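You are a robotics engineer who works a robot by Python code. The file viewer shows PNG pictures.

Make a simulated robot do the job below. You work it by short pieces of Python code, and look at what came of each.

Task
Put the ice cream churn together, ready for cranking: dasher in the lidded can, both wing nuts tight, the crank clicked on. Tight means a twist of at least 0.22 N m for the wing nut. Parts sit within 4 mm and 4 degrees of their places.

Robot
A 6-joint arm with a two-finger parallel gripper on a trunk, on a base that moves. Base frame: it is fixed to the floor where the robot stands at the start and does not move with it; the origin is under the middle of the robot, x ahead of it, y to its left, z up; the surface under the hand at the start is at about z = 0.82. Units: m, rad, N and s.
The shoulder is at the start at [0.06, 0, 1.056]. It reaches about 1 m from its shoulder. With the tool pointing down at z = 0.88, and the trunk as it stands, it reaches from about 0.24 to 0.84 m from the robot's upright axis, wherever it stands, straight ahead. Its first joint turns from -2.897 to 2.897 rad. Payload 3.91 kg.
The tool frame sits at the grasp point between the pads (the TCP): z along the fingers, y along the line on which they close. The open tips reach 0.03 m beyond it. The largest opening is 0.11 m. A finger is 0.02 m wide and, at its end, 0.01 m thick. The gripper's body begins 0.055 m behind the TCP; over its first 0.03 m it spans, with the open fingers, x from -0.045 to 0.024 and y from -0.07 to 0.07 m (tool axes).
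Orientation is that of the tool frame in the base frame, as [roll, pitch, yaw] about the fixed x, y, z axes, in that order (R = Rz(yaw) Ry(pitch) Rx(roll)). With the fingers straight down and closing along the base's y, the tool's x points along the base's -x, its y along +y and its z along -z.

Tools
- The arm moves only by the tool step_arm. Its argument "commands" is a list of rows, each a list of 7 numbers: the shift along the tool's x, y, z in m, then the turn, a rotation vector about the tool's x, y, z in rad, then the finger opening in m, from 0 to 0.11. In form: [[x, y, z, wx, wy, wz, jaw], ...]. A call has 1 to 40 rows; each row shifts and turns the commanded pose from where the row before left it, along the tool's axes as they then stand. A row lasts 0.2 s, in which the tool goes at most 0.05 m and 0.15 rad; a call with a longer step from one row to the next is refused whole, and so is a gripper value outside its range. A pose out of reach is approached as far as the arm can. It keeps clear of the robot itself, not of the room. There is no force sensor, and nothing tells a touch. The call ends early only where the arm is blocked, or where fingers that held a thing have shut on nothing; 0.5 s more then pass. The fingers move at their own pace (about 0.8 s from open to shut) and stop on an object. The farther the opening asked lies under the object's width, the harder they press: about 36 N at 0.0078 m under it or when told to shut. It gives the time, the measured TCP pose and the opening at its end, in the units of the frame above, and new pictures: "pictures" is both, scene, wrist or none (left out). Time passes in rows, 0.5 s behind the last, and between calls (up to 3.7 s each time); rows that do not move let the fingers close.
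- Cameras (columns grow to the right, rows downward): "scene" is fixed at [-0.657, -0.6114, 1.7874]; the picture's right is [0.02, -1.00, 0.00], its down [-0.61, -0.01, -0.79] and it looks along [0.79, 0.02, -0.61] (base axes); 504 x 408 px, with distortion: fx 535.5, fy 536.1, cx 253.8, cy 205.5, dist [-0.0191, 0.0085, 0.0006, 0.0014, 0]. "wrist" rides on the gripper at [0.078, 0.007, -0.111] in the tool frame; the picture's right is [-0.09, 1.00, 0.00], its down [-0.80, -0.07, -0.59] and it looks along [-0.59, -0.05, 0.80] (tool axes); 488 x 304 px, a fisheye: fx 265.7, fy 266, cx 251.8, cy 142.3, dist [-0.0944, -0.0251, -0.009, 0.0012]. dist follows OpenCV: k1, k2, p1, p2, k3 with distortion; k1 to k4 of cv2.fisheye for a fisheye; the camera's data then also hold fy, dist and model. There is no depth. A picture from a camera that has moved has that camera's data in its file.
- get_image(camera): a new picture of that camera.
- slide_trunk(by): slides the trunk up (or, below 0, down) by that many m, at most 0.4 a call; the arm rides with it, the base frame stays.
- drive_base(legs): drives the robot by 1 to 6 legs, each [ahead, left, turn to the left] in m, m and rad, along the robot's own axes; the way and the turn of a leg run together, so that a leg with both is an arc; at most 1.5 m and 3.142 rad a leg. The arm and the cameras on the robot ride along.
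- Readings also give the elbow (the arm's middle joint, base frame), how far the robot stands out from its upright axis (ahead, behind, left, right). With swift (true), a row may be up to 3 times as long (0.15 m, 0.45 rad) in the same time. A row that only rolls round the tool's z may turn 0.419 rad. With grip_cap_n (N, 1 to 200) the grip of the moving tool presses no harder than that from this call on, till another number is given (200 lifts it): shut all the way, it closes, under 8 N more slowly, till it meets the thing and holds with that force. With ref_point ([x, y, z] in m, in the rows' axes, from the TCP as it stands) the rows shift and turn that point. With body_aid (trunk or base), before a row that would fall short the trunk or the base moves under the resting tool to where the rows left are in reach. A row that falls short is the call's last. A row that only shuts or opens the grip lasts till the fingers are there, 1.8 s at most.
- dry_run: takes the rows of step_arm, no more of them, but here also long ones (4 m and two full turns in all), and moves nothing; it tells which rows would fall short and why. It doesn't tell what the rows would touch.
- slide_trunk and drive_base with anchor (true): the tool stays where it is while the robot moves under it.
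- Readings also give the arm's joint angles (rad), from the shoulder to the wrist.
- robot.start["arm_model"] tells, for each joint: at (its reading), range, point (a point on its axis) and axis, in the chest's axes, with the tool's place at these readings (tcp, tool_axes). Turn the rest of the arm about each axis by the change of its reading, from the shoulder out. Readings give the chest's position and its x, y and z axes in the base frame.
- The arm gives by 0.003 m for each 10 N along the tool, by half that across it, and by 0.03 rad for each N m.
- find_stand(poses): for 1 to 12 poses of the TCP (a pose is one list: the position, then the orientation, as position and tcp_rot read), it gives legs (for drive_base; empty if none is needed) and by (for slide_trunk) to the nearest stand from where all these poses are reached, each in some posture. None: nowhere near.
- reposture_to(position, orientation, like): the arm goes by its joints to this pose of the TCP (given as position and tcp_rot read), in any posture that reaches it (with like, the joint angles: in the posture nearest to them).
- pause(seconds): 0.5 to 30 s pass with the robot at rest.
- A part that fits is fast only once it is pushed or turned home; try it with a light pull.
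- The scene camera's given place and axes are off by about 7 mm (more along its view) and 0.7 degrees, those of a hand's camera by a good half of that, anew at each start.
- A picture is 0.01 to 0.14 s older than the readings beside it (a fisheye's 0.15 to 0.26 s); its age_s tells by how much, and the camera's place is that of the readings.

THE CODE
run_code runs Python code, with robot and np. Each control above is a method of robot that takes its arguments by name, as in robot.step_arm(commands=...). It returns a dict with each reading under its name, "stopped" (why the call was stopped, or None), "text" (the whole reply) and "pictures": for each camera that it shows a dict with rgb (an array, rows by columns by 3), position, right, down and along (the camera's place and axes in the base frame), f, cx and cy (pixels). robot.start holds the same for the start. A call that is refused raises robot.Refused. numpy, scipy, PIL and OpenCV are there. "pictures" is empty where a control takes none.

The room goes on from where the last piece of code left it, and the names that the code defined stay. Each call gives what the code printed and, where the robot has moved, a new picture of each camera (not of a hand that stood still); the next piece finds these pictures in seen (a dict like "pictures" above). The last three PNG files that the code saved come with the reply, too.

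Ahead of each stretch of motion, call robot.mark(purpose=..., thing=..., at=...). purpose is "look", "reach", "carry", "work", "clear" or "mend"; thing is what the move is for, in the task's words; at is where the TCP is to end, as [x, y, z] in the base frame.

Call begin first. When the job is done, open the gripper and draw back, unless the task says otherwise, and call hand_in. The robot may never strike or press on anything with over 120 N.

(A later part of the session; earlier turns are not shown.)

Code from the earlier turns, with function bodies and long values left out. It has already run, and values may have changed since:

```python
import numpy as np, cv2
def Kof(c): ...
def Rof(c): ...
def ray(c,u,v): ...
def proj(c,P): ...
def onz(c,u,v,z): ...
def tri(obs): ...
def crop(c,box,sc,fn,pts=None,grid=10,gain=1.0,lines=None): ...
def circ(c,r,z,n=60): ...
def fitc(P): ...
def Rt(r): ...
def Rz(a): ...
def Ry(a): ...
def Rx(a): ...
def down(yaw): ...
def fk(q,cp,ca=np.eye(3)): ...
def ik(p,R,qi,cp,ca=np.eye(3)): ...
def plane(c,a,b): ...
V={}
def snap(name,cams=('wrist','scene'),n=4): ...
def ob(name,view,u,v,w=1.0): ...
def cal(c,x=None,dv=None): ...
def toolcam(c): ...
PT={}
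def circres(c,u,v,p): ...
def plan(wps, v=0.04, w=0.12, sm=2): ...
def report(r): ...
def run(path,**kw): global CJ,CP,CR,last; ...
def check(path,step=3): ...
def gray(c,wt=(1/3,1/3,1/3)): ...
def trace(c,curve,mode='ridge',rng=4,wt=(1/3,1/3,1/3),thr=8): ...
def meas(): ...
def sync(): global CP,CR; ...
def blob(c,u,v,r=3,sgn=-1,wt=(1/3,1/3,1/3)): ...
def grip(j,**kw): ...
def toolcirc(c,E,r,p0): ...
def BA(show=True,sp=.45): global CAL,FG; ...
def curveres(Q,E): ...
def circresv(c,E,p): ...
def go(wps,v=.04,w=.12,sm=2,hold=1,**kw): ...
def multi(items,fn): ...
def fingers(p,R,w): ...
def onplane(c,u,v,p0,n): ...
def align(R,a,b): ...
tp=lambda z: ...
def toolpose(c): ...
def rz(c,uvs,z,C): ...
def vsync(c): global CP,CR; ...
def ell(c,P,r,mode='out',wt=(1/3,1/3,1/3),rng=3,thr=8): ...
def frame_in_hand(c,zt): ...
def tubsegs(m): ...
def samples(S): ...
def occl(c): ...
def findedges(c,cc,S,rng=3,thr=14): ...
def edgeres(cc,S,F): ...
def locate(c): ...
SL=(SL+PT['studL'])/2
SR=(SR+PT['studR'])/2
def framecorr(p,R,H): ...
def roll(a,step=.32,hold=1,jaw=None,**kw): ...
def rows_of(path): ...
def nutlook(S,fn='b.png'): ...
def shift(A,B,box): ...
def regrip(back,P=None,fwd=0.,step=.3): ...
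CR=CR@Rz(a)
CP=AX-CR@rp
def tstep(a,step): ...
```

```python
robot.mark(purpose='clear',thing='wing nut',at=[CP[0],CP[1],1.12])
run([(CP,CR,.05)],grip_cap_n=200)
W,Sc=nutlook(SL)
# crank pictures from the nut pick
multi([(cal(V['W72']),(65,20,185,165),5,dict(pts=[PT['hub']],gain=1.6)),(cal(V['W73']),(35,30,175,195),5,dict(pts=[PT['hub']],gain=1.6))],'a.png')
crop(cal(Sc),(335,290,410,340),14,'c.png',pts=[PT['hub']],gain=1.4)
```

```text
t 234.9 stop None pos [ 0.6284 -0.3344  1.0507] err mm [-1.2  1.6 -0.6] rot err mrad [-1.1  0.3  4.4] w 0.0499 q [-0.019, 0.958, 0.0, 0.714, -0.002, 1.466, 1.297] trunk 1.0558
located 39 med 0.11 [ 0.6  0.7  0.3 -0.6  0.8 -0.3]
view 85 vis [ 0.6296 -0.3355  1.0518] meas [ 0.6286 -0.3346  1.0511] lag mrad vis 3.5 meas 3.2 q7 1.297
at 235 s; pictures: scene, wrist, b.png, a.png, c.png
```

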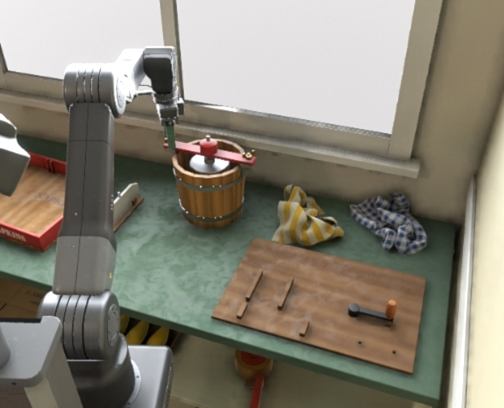

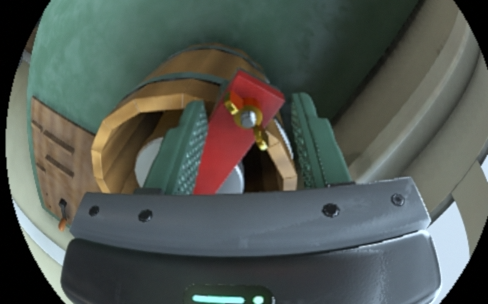

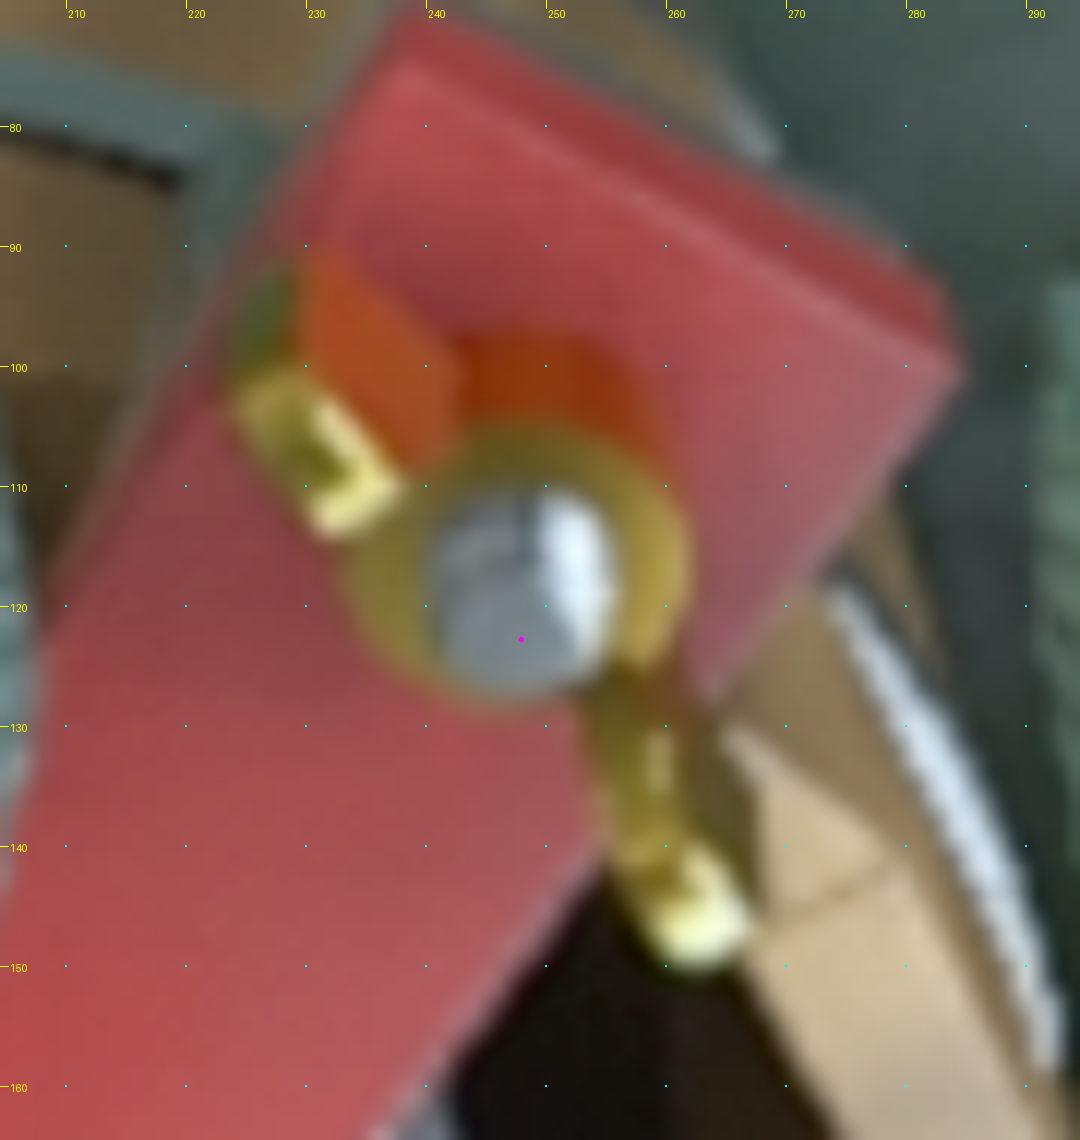

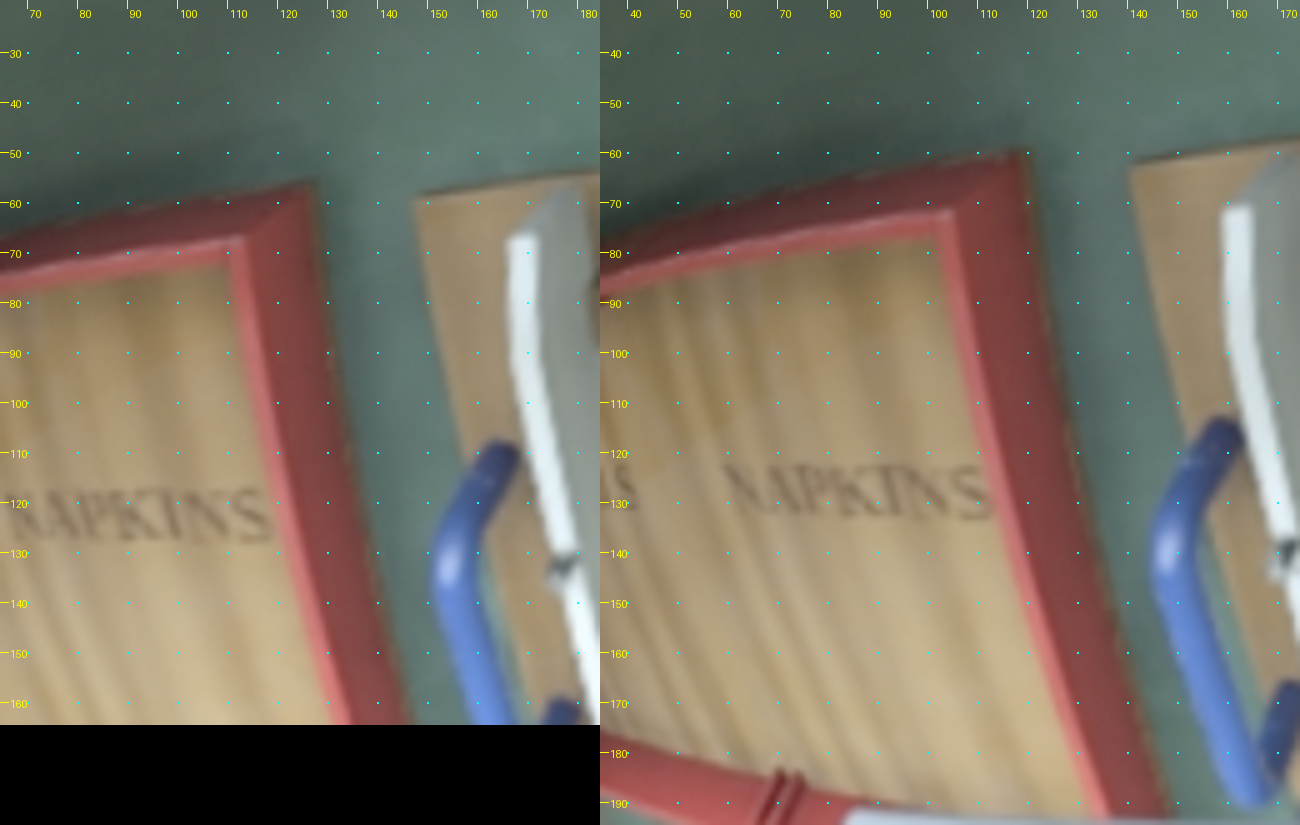

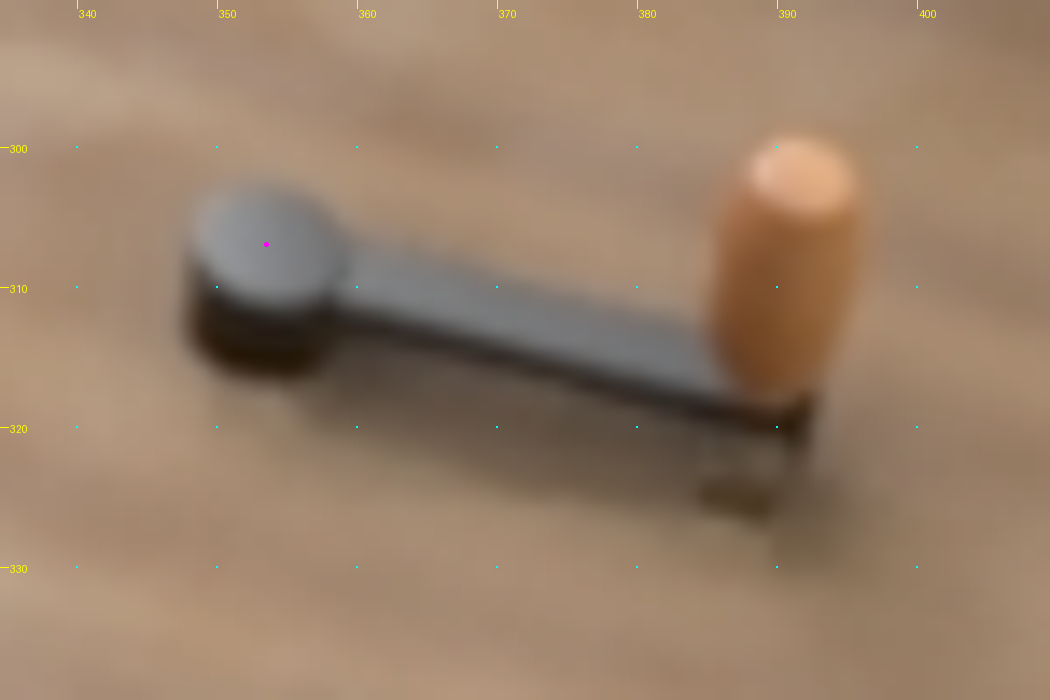

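```python
robot.mark(purpose='work',thing='wing nut',at=CP.tolist())
a=.3
path=[(CP,CR,.004)]+[(CP,CR@Rz(a*(i+1)/4),.004) for i in range(4)];path+=[path[-1]]*2
run(path,grip_cap_n=28)
W,Sc=nutlook(SL,None)
print(shift(V['S32'],Sc,(175,170,245,228)),shift(V['S73'],Sc,(225,140,260,170)))
multi([(cal(W),(215,70,285,160),8,dict(pts=[SL],gain=1.4)),(cal(V['W84']),(215,70,285,160),8,dict(pts=[SL],gain=1.4))],'a.png')
```

```text
t 238.3 stop None pos [ 0.6305 -0.3355  1.05  ] err mm [ 0.9  0.5 -1.3] rot err mrad [-1.  -2.6 25.4] w 0.0148 q [-0.017, 0.96, 0.0, 0.71, 0.0, 1.468, 1.573] trunk 1.0558
located 25 med 0.11 [ 0.2  0.1  0.3 -0.1  0.6 -0. ]
view 86 vis [ 0.6297 -0.3356  1.0508] meas [ 0.63   -0.3354  1.0505] lag mrad vis 25.2 meas 24.8 q7 1.573
(array([-0.0122,  0.0517], dtype=float32), 0.957) (array([-0.0695, -0.0409], dtype=float32), 0.997)
at 238 s; pictures: scene, wrist, a.png
```

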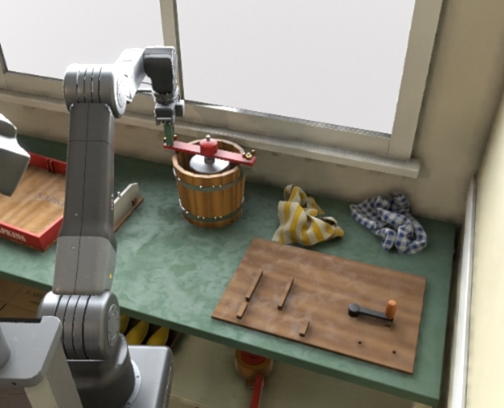

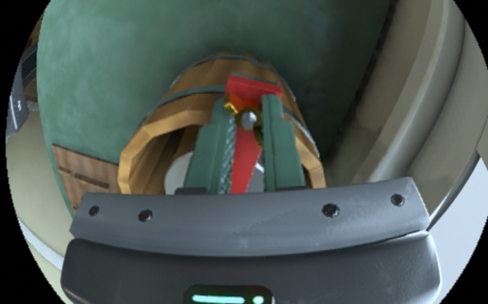

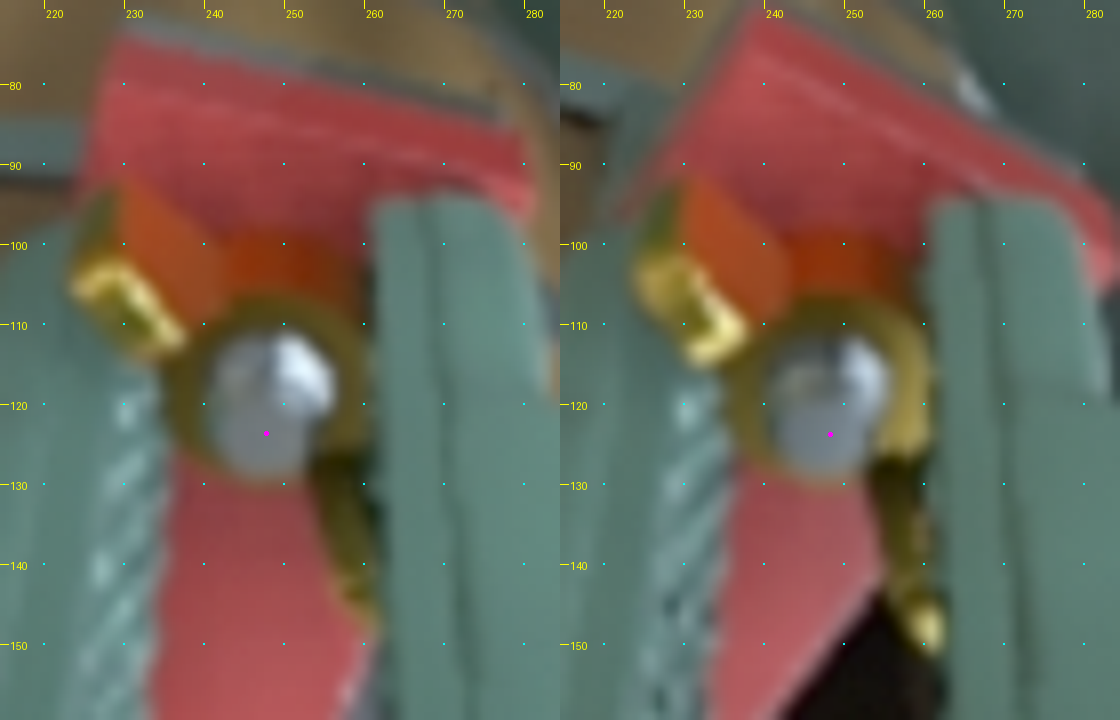

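```python
robot.mark(purpose='clear',thing='wing nut',at=[CP[0],CP[1],1.12])
run([(CP,CR,.05)],grip_cap_n=200)
W,Sc=nutlook(SL,None)
# where the crank shows in stored wrist pictures
H=PT['hub']
for k,v in V.items():
    if k[0]=='W' and 'p' in v:
        c=cal(v);u=proj(c,[H])[0];d=np.linalg.norm(c['position']-H)
        if 20<u[0]<470 and 5<u[1]<185 and d<.33 and (H-c['position'])@c['along']>0: print(k,np.round(u),round(d,3))
```

```text
t 239.3 stop None pos [ 0.629  -0.3356  1.0513] err mm [-0.6  0.4  0. ] rot err mrad [-0.  -0.6 -2.6] w 0.0502 q [-0.017, 0.96, 0.0, 0.712, 0.0, 1.468, 1.599] trunk 1.0558
located 14 med 0.21 [ 0.2  1.   0.8 -0.6  1.1 -0.7]
view 87 vis [ 0.628  -0.3363  1.0507] meas [ 0.6283 -0.3353  1.051 ] lag mrad vis -1.0 meas -2.2 q7 1.599
W26 [113. 156.] 0.318
W33 [60. 81.] 0.232
W34 [ 38. 115.] 0.209
W35 [ 37. 111.] 0.21
at 239 s; pictures: scene, wrist
```

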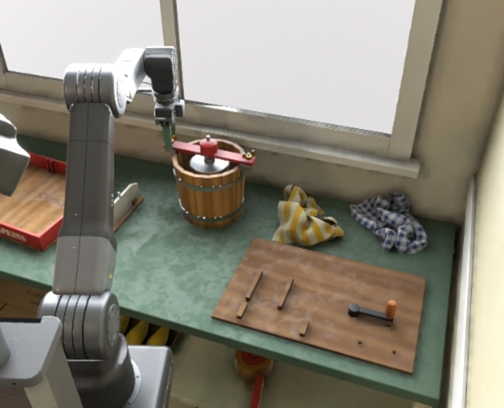

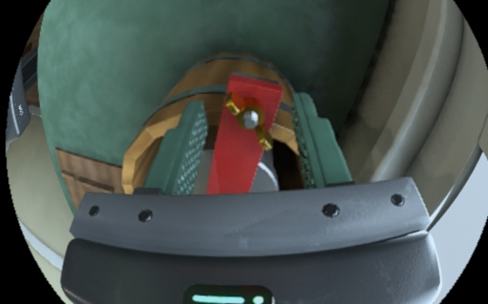

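```python
PP=np.array([.5925,-.4457,1.0655])
items=[]
for k in('72','73','74','81','67'):
    c=cal(V['W'+k]);u=proj(c,[PP])[0].round().astype(int);print(k,proj(c,[PP])[0])
    items.append((c,(u[0]-22,u[1]-30,u[0]+22,u[1]+18),10,dict(pts=[PP],gain=1.1)))
multi(items[:3],'a.png');multi(items[3:],'b.png')
c=cal(V['S85']);print(onz(c,353.5,307,.850),onz(c,391.8,302,.895),onz(c,389.5,315.5,.849))
crop(cal(V['W33']),(20,20,110,120),10,'c.png',pts=[H],gain=1.6)
```

```text
72 [419.4678 116.1285]
73 [432.3403 130.9313]
74 [441.3951 146.112 ]
81 [46.811  97.9992]
67 [436.4094  16.8583]
[ 0.1921 -0.8107  0.85  ] [ 0.1684 -0.8874  0.895 ] [ 0.1696 -0.8897  0.849 ]
at 239 s; pictures: a.png, b.png, c.png
```

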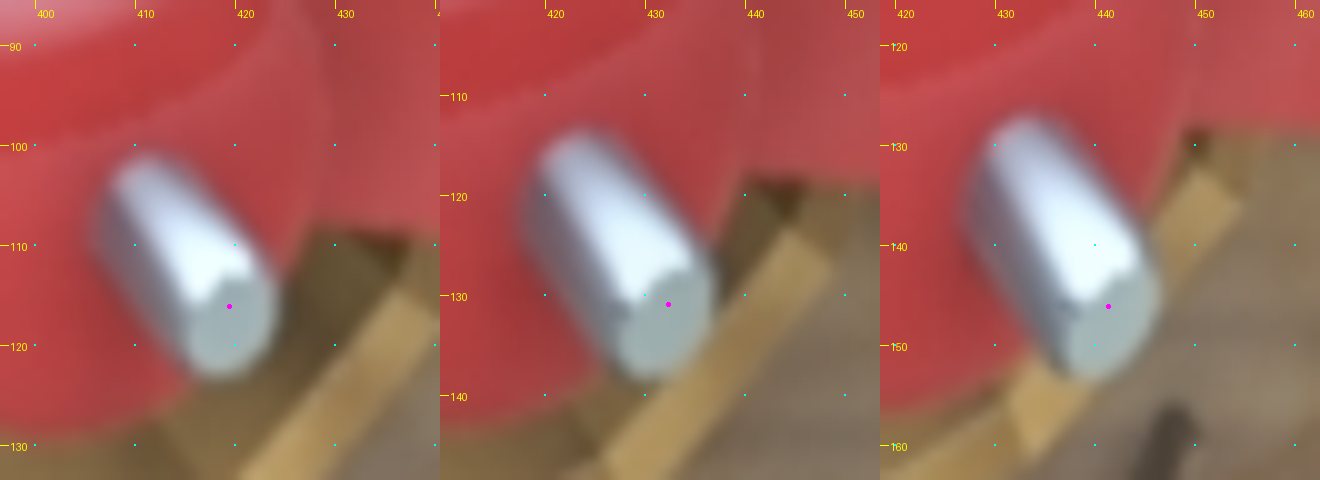

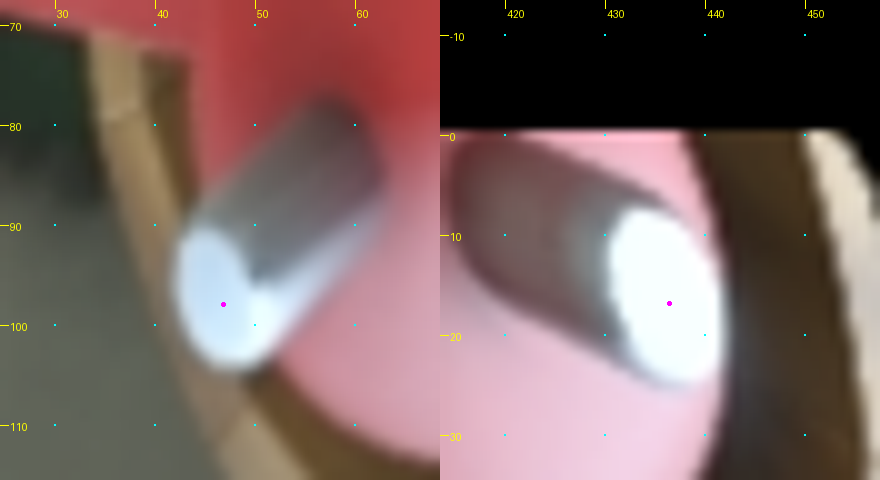

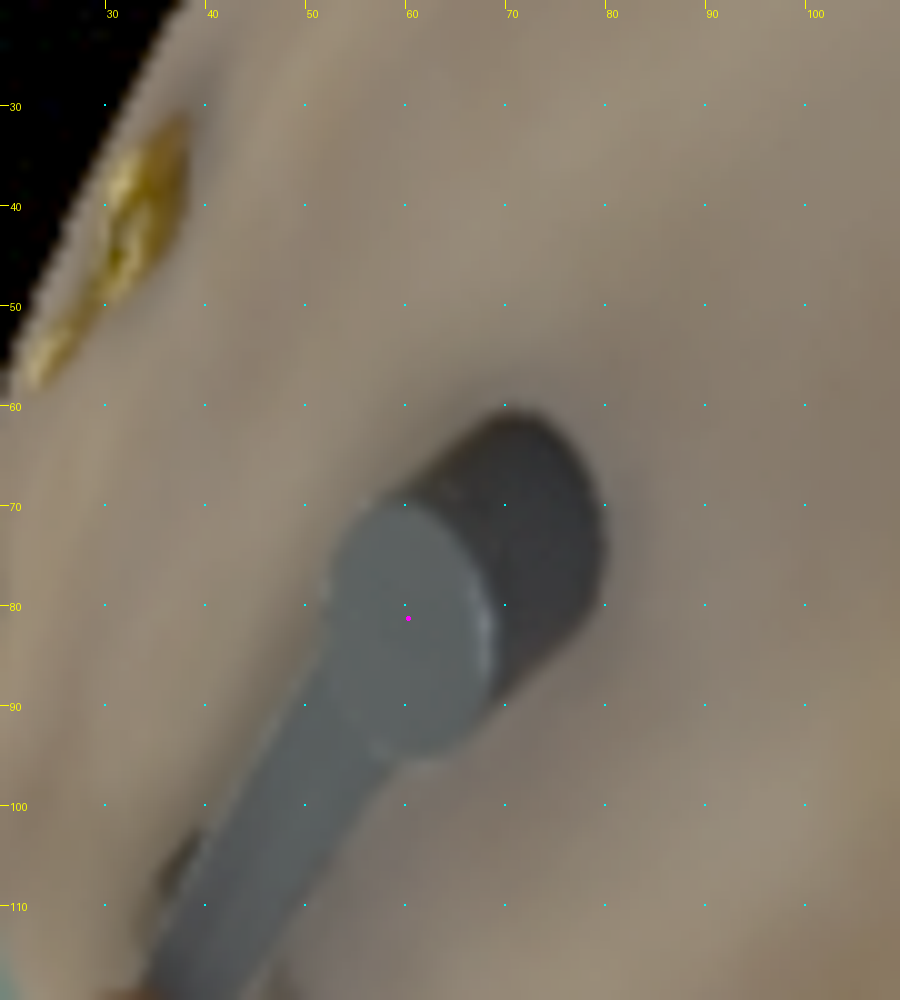

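```python
o=[('72',419.3,117.8),('73',431.8,132.8),('74',441.5,147.5),('81',47,97.3),('67',436,16.2)]
PP,r=tri([(cal(V['W'+k]),u,v) for k,u,v in o]);print(PP,r)
o=[('72',410.7,107),('73',422.5,119.5),('74',431.5,133.3),('81',58,83.5)]
print(tri([(cal(V['W'+k]),u,v) for k,u,v in o]))
RC=down(np.radians(-107.7))
wps=[([CP[0],CP[1],1.13],None,.05,.03),([.47,-.51,1.125],down(np.radians(-97)),.05),([H[0]+.012,H[1]+.013,.95],RC,.05),([H[0],H[1],.905],RC,.05,.03)]
p=plan(wps,.045,.14,2);check(p+[p[-1]]*2,2)
robot.mark(purpose='reach',thing='crank',at=[H[0],H[1],.864])
go(wps,.045,.14,2,hold=2)
W,Sc=snap('90')
c=cal(W)
crop(c,(200,50,300,195),7,'a.png',pts=[H],lines=[circ(H,.014,H[2],40)],gain=1.5)
print(toolpose(W))
```

```text
[ 0.5918 -0.4453  1.0659] [array([ 0. , -0.4]), array([ 0.3, -0.5]), array([-0.4,  0.1]), array([-0.5, -0.2]), array([ 0.2, -0.7])]
(array([ 0.591 , -0.4462,  1.0505]), [array([ 0.2, -0.1]), array([0.3, 0.3]), array([0.1, 0.1]), array([ 0.7, -0.2])])
0 [ 0.6296 -0.336   1.0588] [-0.01  0.96  0.    0.69  0.    1.49  1.59] 
2 [ 0.629  -0.3366  1.1078] [-0.01  0.94  0.    0.6   0.    1.61  1.59] 
4 [ 0.5937 -0.3751  1.1289] [0.05 0.84 0.   0.72 0.   1.58 1.56] 
6 [ 0.5359 -0.4382  1.1271] [0.16 0.73 0.   0.92 0.   1.49 1.49] 
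8 [ 0.4784 -0.5009  1.1229] [0.28 0.65 0.   1.06 0.   1.43 1.4 ] 
10 [ 0.4243 -0.5594  1.0949] [0.42 0.62 0.   1.19 0.   1.33 1.31] 
12 [ 0.3713 -0.6168  1.06  ] [0.56 0.63 0.   1.28 0.   1.23 1.21] 
14 [ 0.3183 -0.6742  1.0251] [0.7  0.67 0.   1.32 0.   1.15 1.1 ] 
16 [ 0.2652 -0.7316  0.9902] [0.84 0.74 0.   1.32 0.   1.09 0.99] 
18 [ 0.2147 -0.7863  0.9541] [0.98 0.83 0.   1.27 0.   1.04 0.89] 
20 [ 0.194  -0.8088  0.912 ] [1.03 0.91 0.   1.25 0.   0.98 0.85] 
22 [ 0.1921 -0.8108  0.905 ] [1.03 0.92 0.   1.25 0.   0.97 0.85] 
23 [ 0.1921 -0.8108  0.905 ] [1.03 0.92 0.   1.25 0.   0.97 0.85] 
max joint step 0.11105633180910424 rows 24
every row is in reach
t 245.0 stop None pos [ 0.1924 -0.811   0.9047] err mm [ 0.3 -0.2 -0.3] rot err mrad [ 3.4 -5.9  6.1] w 0.0502 q [1.028, 0.913, 0.0, 1.267, 0.005, 0.958, 0.843] trunk 1.0562
(array([ 0.1918, -0.8104,  0.9049]), array([[ 0.2994,  0.9541,  0.0068],
       [ 0.9541, -0.2994,  0.0002],
       [ 0.0022,  0.0064, -1.    ]]))
at 245 s; pictures: scene, wrist, a.png
```

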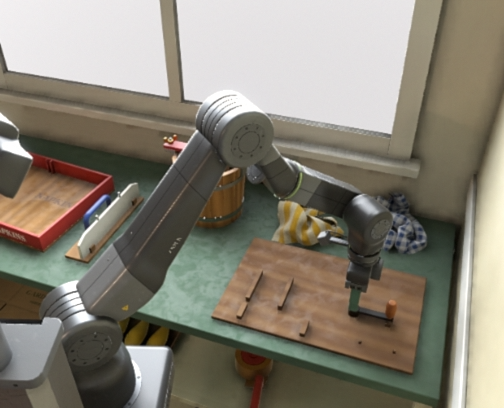

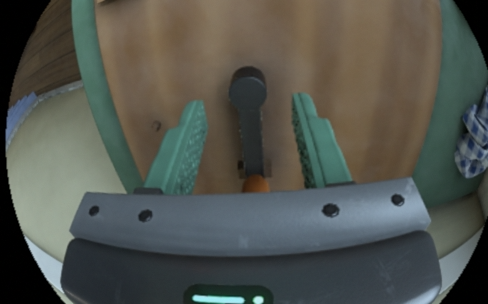

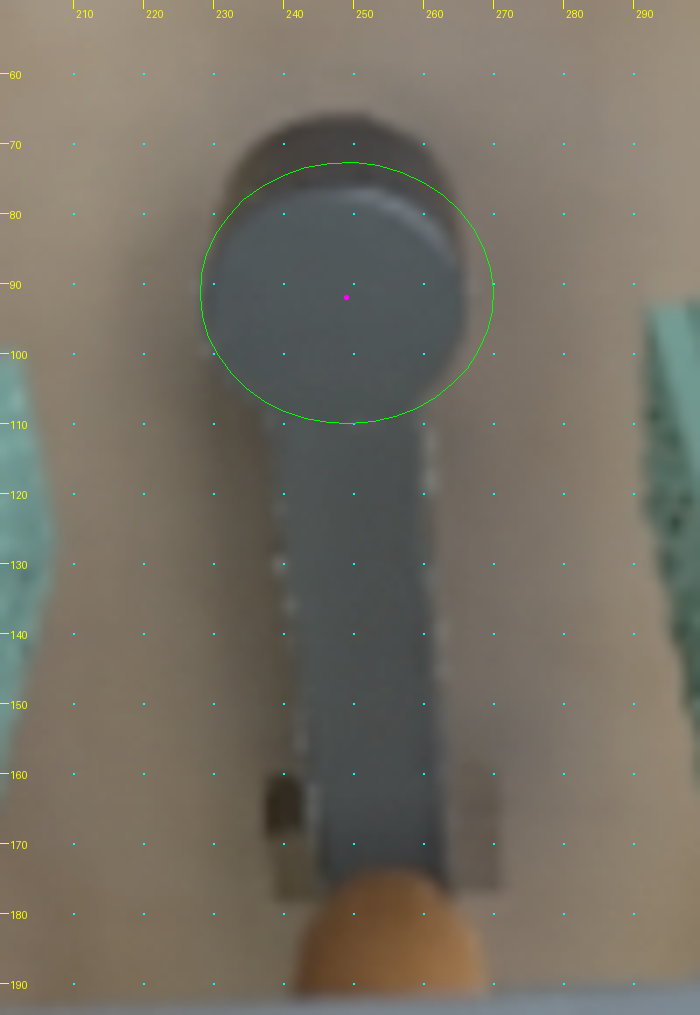

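```python
P1,r=tri([(c,247.3,93.0),(cal(V['W33']),60.6,82),(cal(V['S85']),353.5,307)]);print(P1,r)
for z in(.848,.85,.852):print(onz(c,247.3,93.0,z))
a1=onz(c,249.5,115,.85);a2=onz(c,253.8,165,.85);print(np.degrees(np.arctan2(*(a2-a1)[1::-1])))
H2=onz(c,247.3,93.0,.8505)
crop(c,(215,55,280,125),12,'a.png',pts=[H2],lines=[circ(H2,.0127,H2[2],40),circ(H2,.0127,H2[2]-.02,40)],gain=1.8)
```

```text
[ 0.1918 -0.8109  0.8502] [array([ 1.3, -0.6]), array([-0.6, -0.6]), array([0.1, 0. ])]
[ 0.1903 -0.812   0.848 ]
[ 0.1907 -0.8111  0.85  ]
[ 0.1911 -0.8103  0.852 ]
-108.23175975920209
at 245 s; pictures: a.png
```

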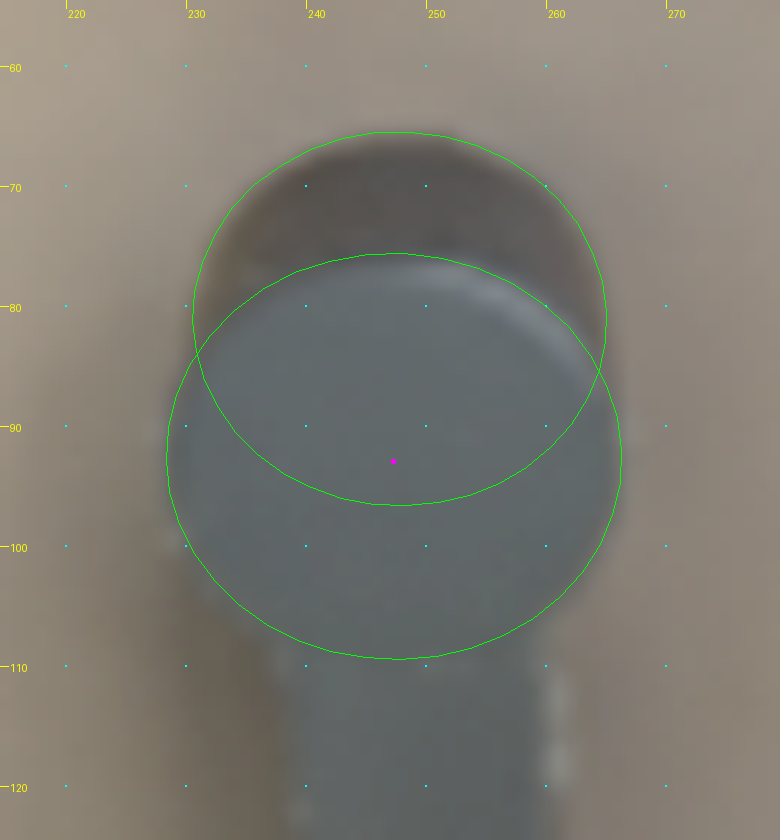

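```python
Pg=np.array([CP[0]-.0009,CP[1]-.0005,.8635])
p=plan([(Pg,None,.042,.02)],.04,.12,2);p+=[p[-1],(Pg,CR,.012)]
run(p)
W,Sc=snap('91')
TC=cal(toolcam(W));p_,R_=toolpose(W);ht=R_.T@(H2-p_);print(p_,ht)
crop(TC,(205,70,295,165),10,'a.png',pts=[ht],lines=[circ(ht,.0127,ht[2],40),circ(ht,.0127,ht[2]+.02,40)],gain=1.8)
```

```text
t 247.0 stop None pos [ 0.1927 -0.811   0.864 ] err mm [1.5 0.3 0.5] rot err mrad [-5.2 -3.2  6.1] w 0.0251 q [1.026, 0.979, 0.0, 1.281, 0.0, 0.873, 0.85] trunk 1.0562
[ 0.1921 -0.8116  0.8631] [ 0.0003 -0.0015  0.0126]
at 247 s; pictures: scene, wrist, a.png
```

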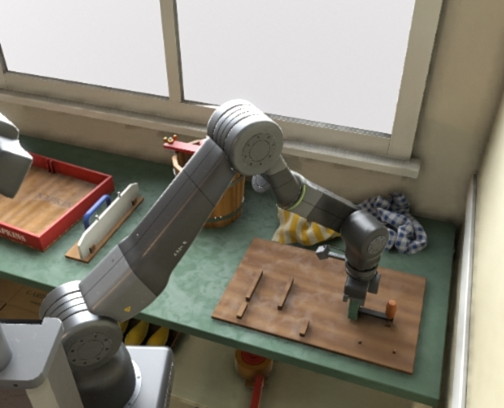

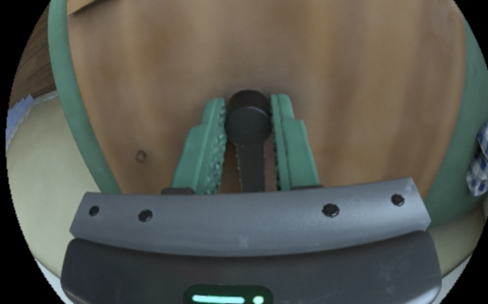

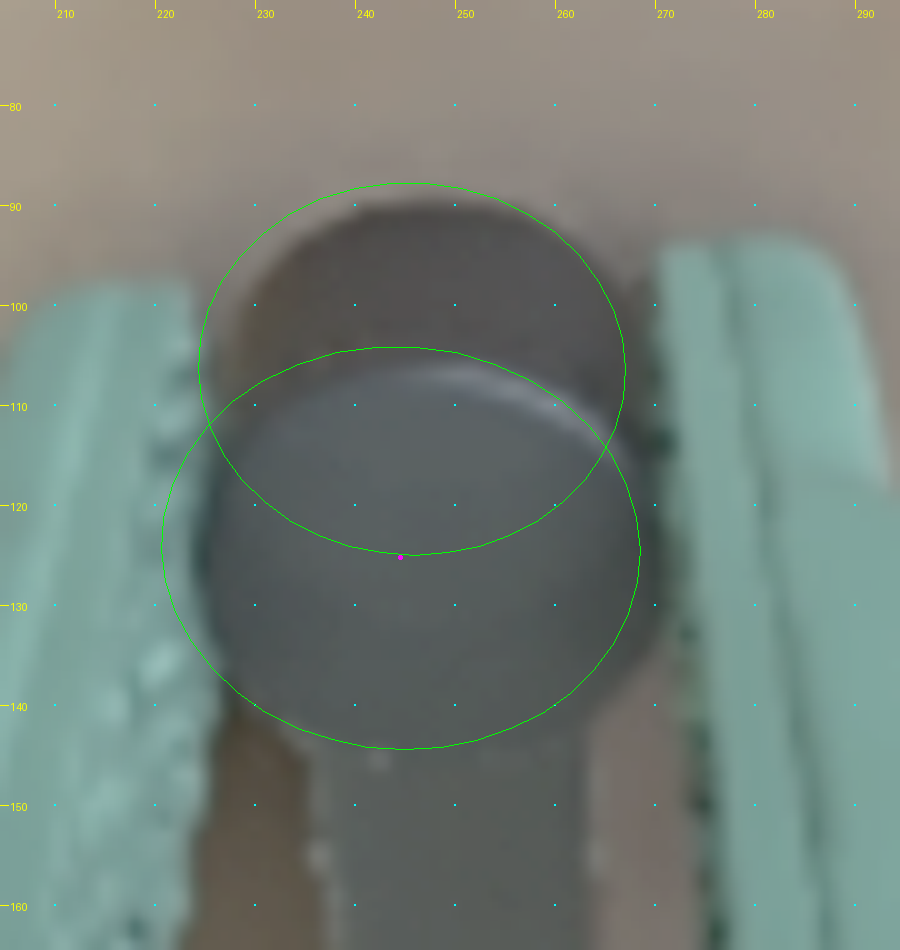

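```python
wps=[(CP+[0,0,.045],None,None,.015),([.49,-.54,1.135],None,None),([PP[0],PP[1],1.145],None,None,.04),([PP[0],PP[1],1.127],None,None,.02)]
p=plan(wps,.042,.14,2);check(p+[p[-1]]*2,3)
robot.mark(purpose='carry',thing='crank',at=[PP[0],PP[1],1.085])
go(wps,.042,.14,2,hold=2)
W,Sc=snap('92');p_,R_=locate(W);print(p_,R_)
TC=cal(toolcam(W));ht=onz(TC,247.8,126.5,.0126);print(ht)
multi([(cal(W),(215,50,285,160),8,dict(pts=[PP],lines=[circ(PP,.006,PP[2],30)],gain=1.4)),(TC,(215,50,285,160),8,dict(pts=[ht],lines=[circ(ht,.0127,ht[2],40),circ(ht,.0127,ht[2]+.02,40)],gain=1.8))],'a.png')
crop(cal(Sc),(180,95,260,165),12,'b.png',pts=[PP],gain=1.4)
```

```text
0 [ 0.1912 -0.8113  0.8673] [1.03 0.97 0.   1.28 0.   0.89 0.85] 
3 [ 0.1969 -0.8061  0.9082] [1.01 0.9  0.   1.28 0.   0.96 0.87] 
6 [ 0.2674 -0.7421  0.9663] [ 0.84  0.78  0.    1.32 -0.    1.04  1.03] 
9 [ 0.3462 -0.6705  1.026 ] [ 0.65  0.7   0.    1.28 -0.    1.17  1.23] 
12 [ 0.425  -0.599   1.0857] [ 0.47  0.67  0.    1.14 -0.    1.33  1.41] 
15 [ 0.505  -0.526   1.1353] [ 0.3   0.72  0.    0.91 -0.    1.51  1.58] 
18 [ 0.5833 -0.4532  1.1397] [ 0.16  0.85  0.    0.67 -0.    1.62  1.72] 
21 [ 0.5918 -0.4453  1.127 ] [ 0.15  0.87  0.    0.67 -0.    1.6   1.73] 
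22 [ 0.5918 -0.4453  1.127 ] [ 0.15  0.87  0.    0.67 -0.    1.6   1.73] 
max joint step 0.09156762831658971 rows 23
every row is in reach
t 252.5 stop None pos [ 0.5921 -0.4448  1.1272] err mm [0.3 0.5 0.2] rot err mrad [-4.2 -3.5  6.1] w 0.0251 q [0.148, 0.866, 0.0, 0.677, -0.003, 1.593, 1.726] trunk 1.0553
located 59 med 0.10 [ 1.2  0.  -1.1  0.2  1.2  0.3]
[ 0.5921 -0.4441  1.1271] [[ 0.2993  0.9541  0.0039]
 [ 0.9541 -0.2993 -0.0036]
 [-0.0022  0.0048 -1.    ]]
[-0.0006  0.0001  0.0126]
at 252 s; pictures: scene, wrist, a.png, b.png
```

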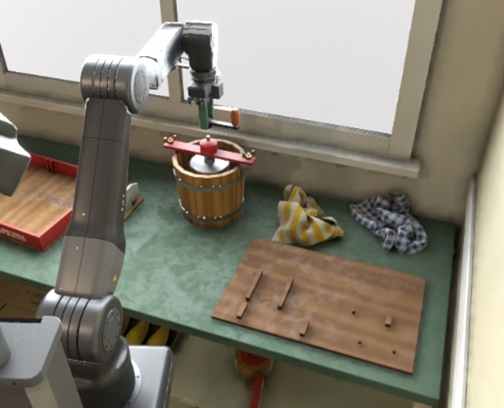

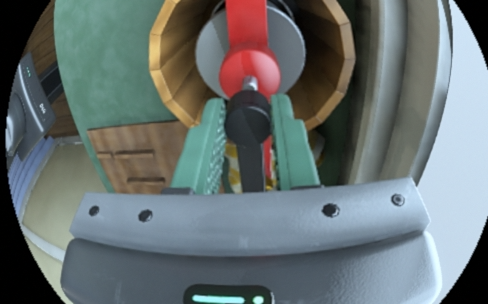

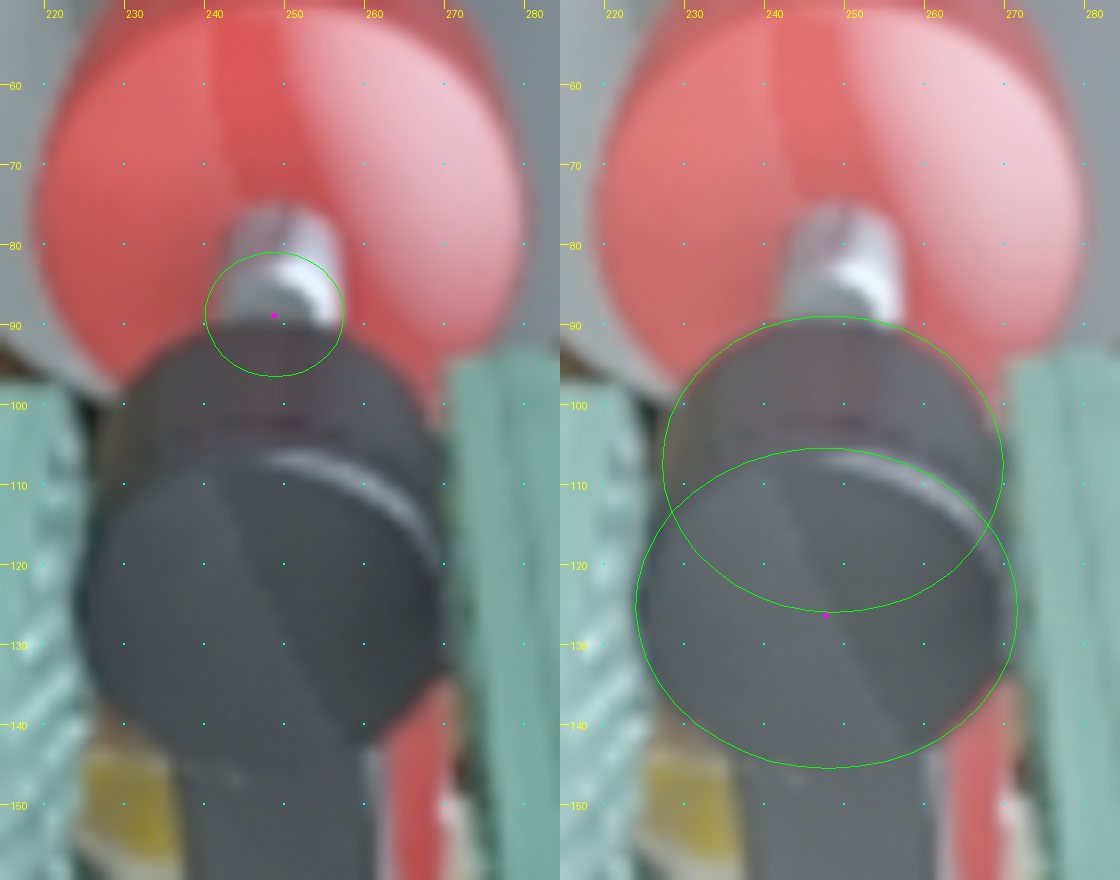

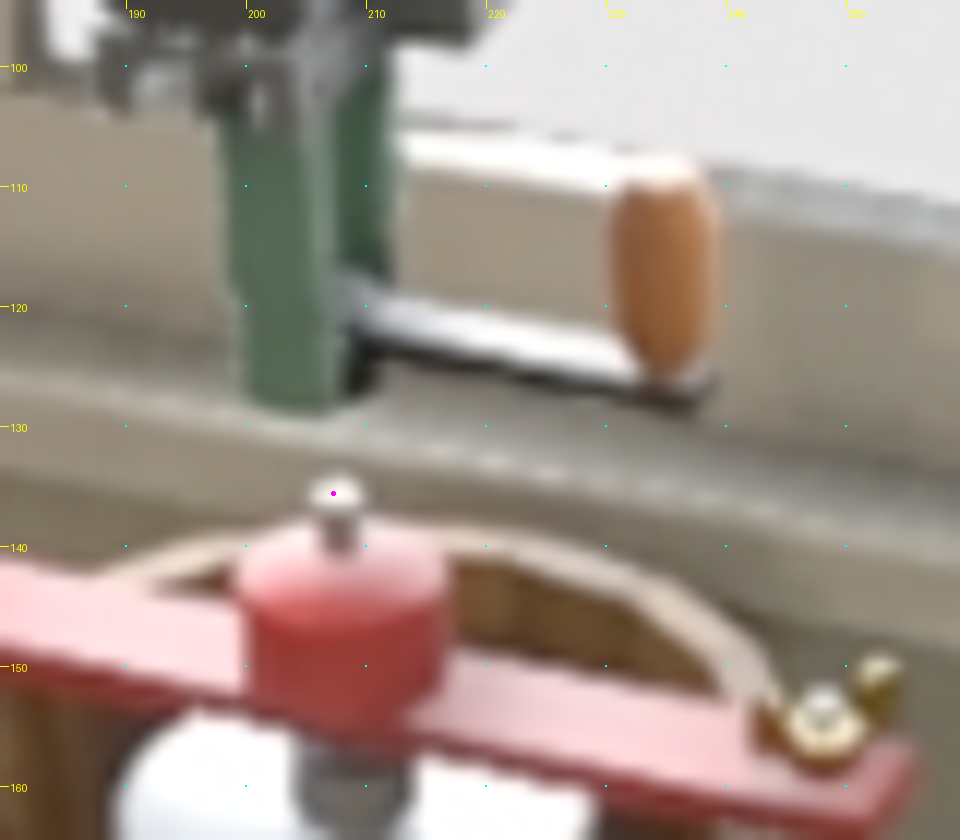

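```python
c=cal(W)
b=onz(c,249.6,81.3,1.0505);t=onz(c,249.5,90.3,1.0659);print(b,t)
hb=p_+R_@(ht+[0,0,.02]);print(hb,(b-hb)*1000,(t-hb)*1000)
crop(c,(210,35,290,110),12,'a.png',pts=[b,t],lines=[circ(b,.0057,b[2],30),circ(b,.0235,b[2]-.002,50),circ(b,.0235,1.0193,50),circ(t,.0042,t[2],30)],gain=1.2)
```

```text
[ 0.5918 -0.4462  1.0505] [ 0.5918 -0.4465  1.0659]
[ 0.5922 -0.4449  1.0945] [ -0.4374  -1.3406 -43.9623] [ -0.4224  -1.6036 -28.5623]
at 252 s; pictures: a.png
```

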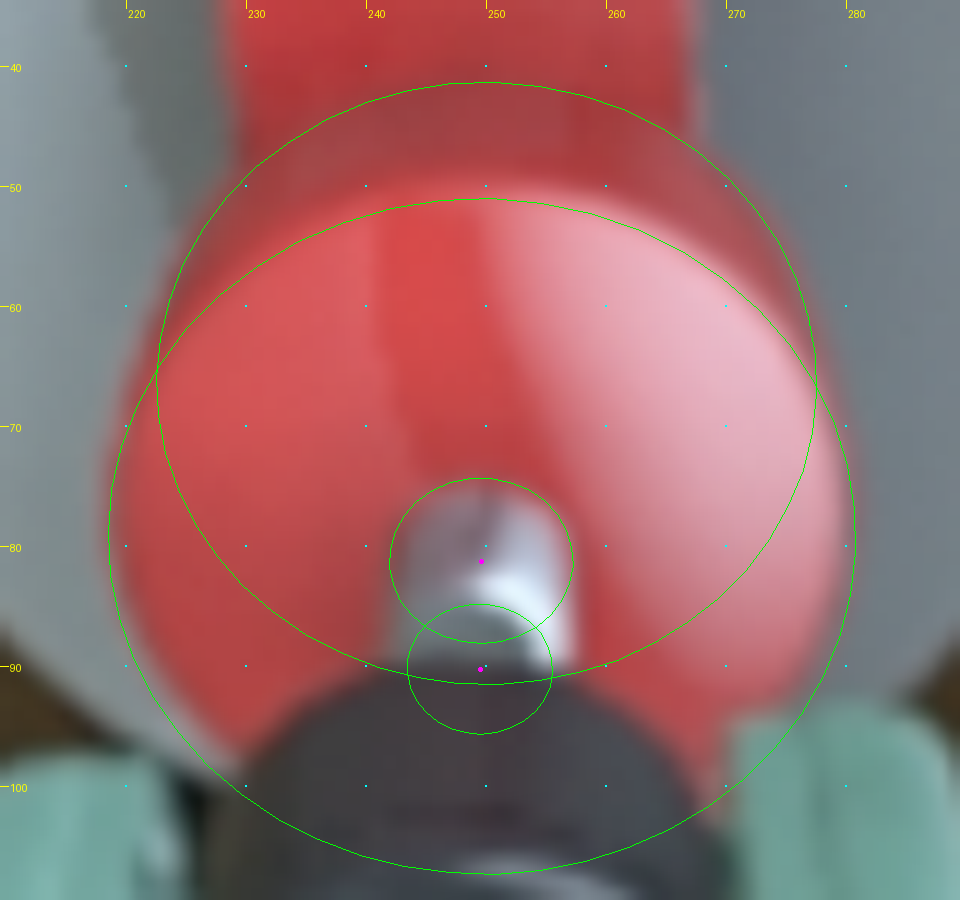

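```python
PB=np.array([.5917,-.4460,1.0505])
def cranklook(name):
    W,Sc=snap(name);p_,R_=locate(W);m=meas();hb=p_+R_@(ht+[0,0,.02])
    print('cmd',CP,'vis',p_,'meas',m[0],'give mm %.1f'%(1000*((p_[2]+m[0][2])/2-CP[2])),'post-hub mm',np.round((PB-hb)*1000,1))
    multi([(cal(toolcam(W)),(205,60,295,160),7,dict(pts=[ht],lines=[circ(ht,.0127,ht[2],40),circ(ht,.0127,ht[2]+.02,40)],gain=1.6)),(cal(Sc),(185,110,255,170),11,dict(gain=1.4))],'a.png')
    print(shift(V['S32'],Sc,(175,170,245,228)));return W,Sc
x,y=CP[0]-.0005,CP[1]-.0011
go([([x,y,1.103],None,None,.012),([x,y,1.092],None,None,.004)],sm=1,hold=2)
W,Sc=cranklook('93')
```

```text
t 254.1 stop None pos [ 0.5919 -0.4461  1.0919] err mm [ 0.6  0.3 -0.1] rot err mrad [-4.2 -3.5  6.1] w 0.0251 q [0.15, 0.881, 0.0, 0.745, -0.002, 1.51, 1.724] trunk 1.0553
located 58 med 0.10 [ 0.4  0.1  0.6 -0.3  0.6  0.2]
cmd [ 0.5913 -0.4464  1.092 ] vis [ 0.5916 -0.4455  1.0921] meas [ 0.5916 -0.4456  1.0923] give mm 0.2 post-hub mm [-0.1  0.2 -9. ]
(array([0.0551, 0.0771], dtype=float32), 0.969)
at 254 s; pictures: scene, wrist, a.png
```

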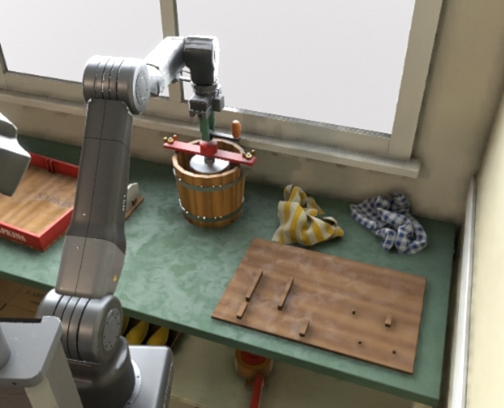

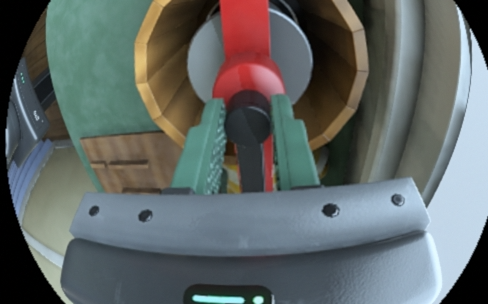

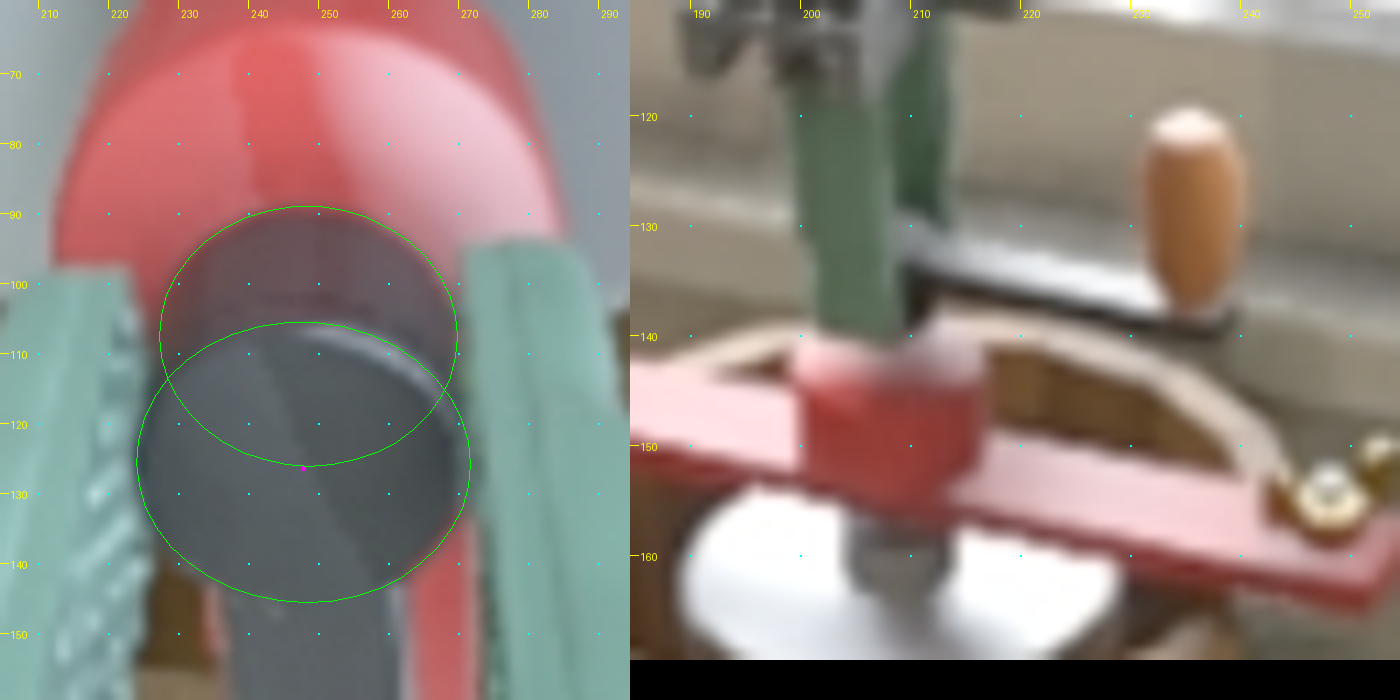

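```python
robot.mark(purpose='work',thing='crank',at=[x,y,1.083])
go([([x,y,1.0745],None,None,.004)],sm=1,hold=2)
W,Sc=cranklook('94')
```

```text
t 255.8 stop None pos [ 0.5918 -0.4456  1.085 ] err mm [ 0.5  0.8 10.5] rot err mrad [-7.3 -9.9  7.2] w 0.0251 q [0.148, 0.887, 0.0, 0.756, -0.005, 1.489, 1.726] trunk 1.0557
located 61 med 0.10 [-0.3 -0.1 -0.2  0.4 -0.2  0. ]
cmd [ 0.5913 -0.4464  1.0745] vis [ 0.5918 -0.4448  1.0849] meas [ 0.5918 -0.4454  1.0849] give mm 10.4 post-hub mm [-0.4 -0.4 -1.8]
(array([0.0442, 0.0648], dtype=float32), 0.968)
at 256 s; pictures: scene, wrist, a.png
```

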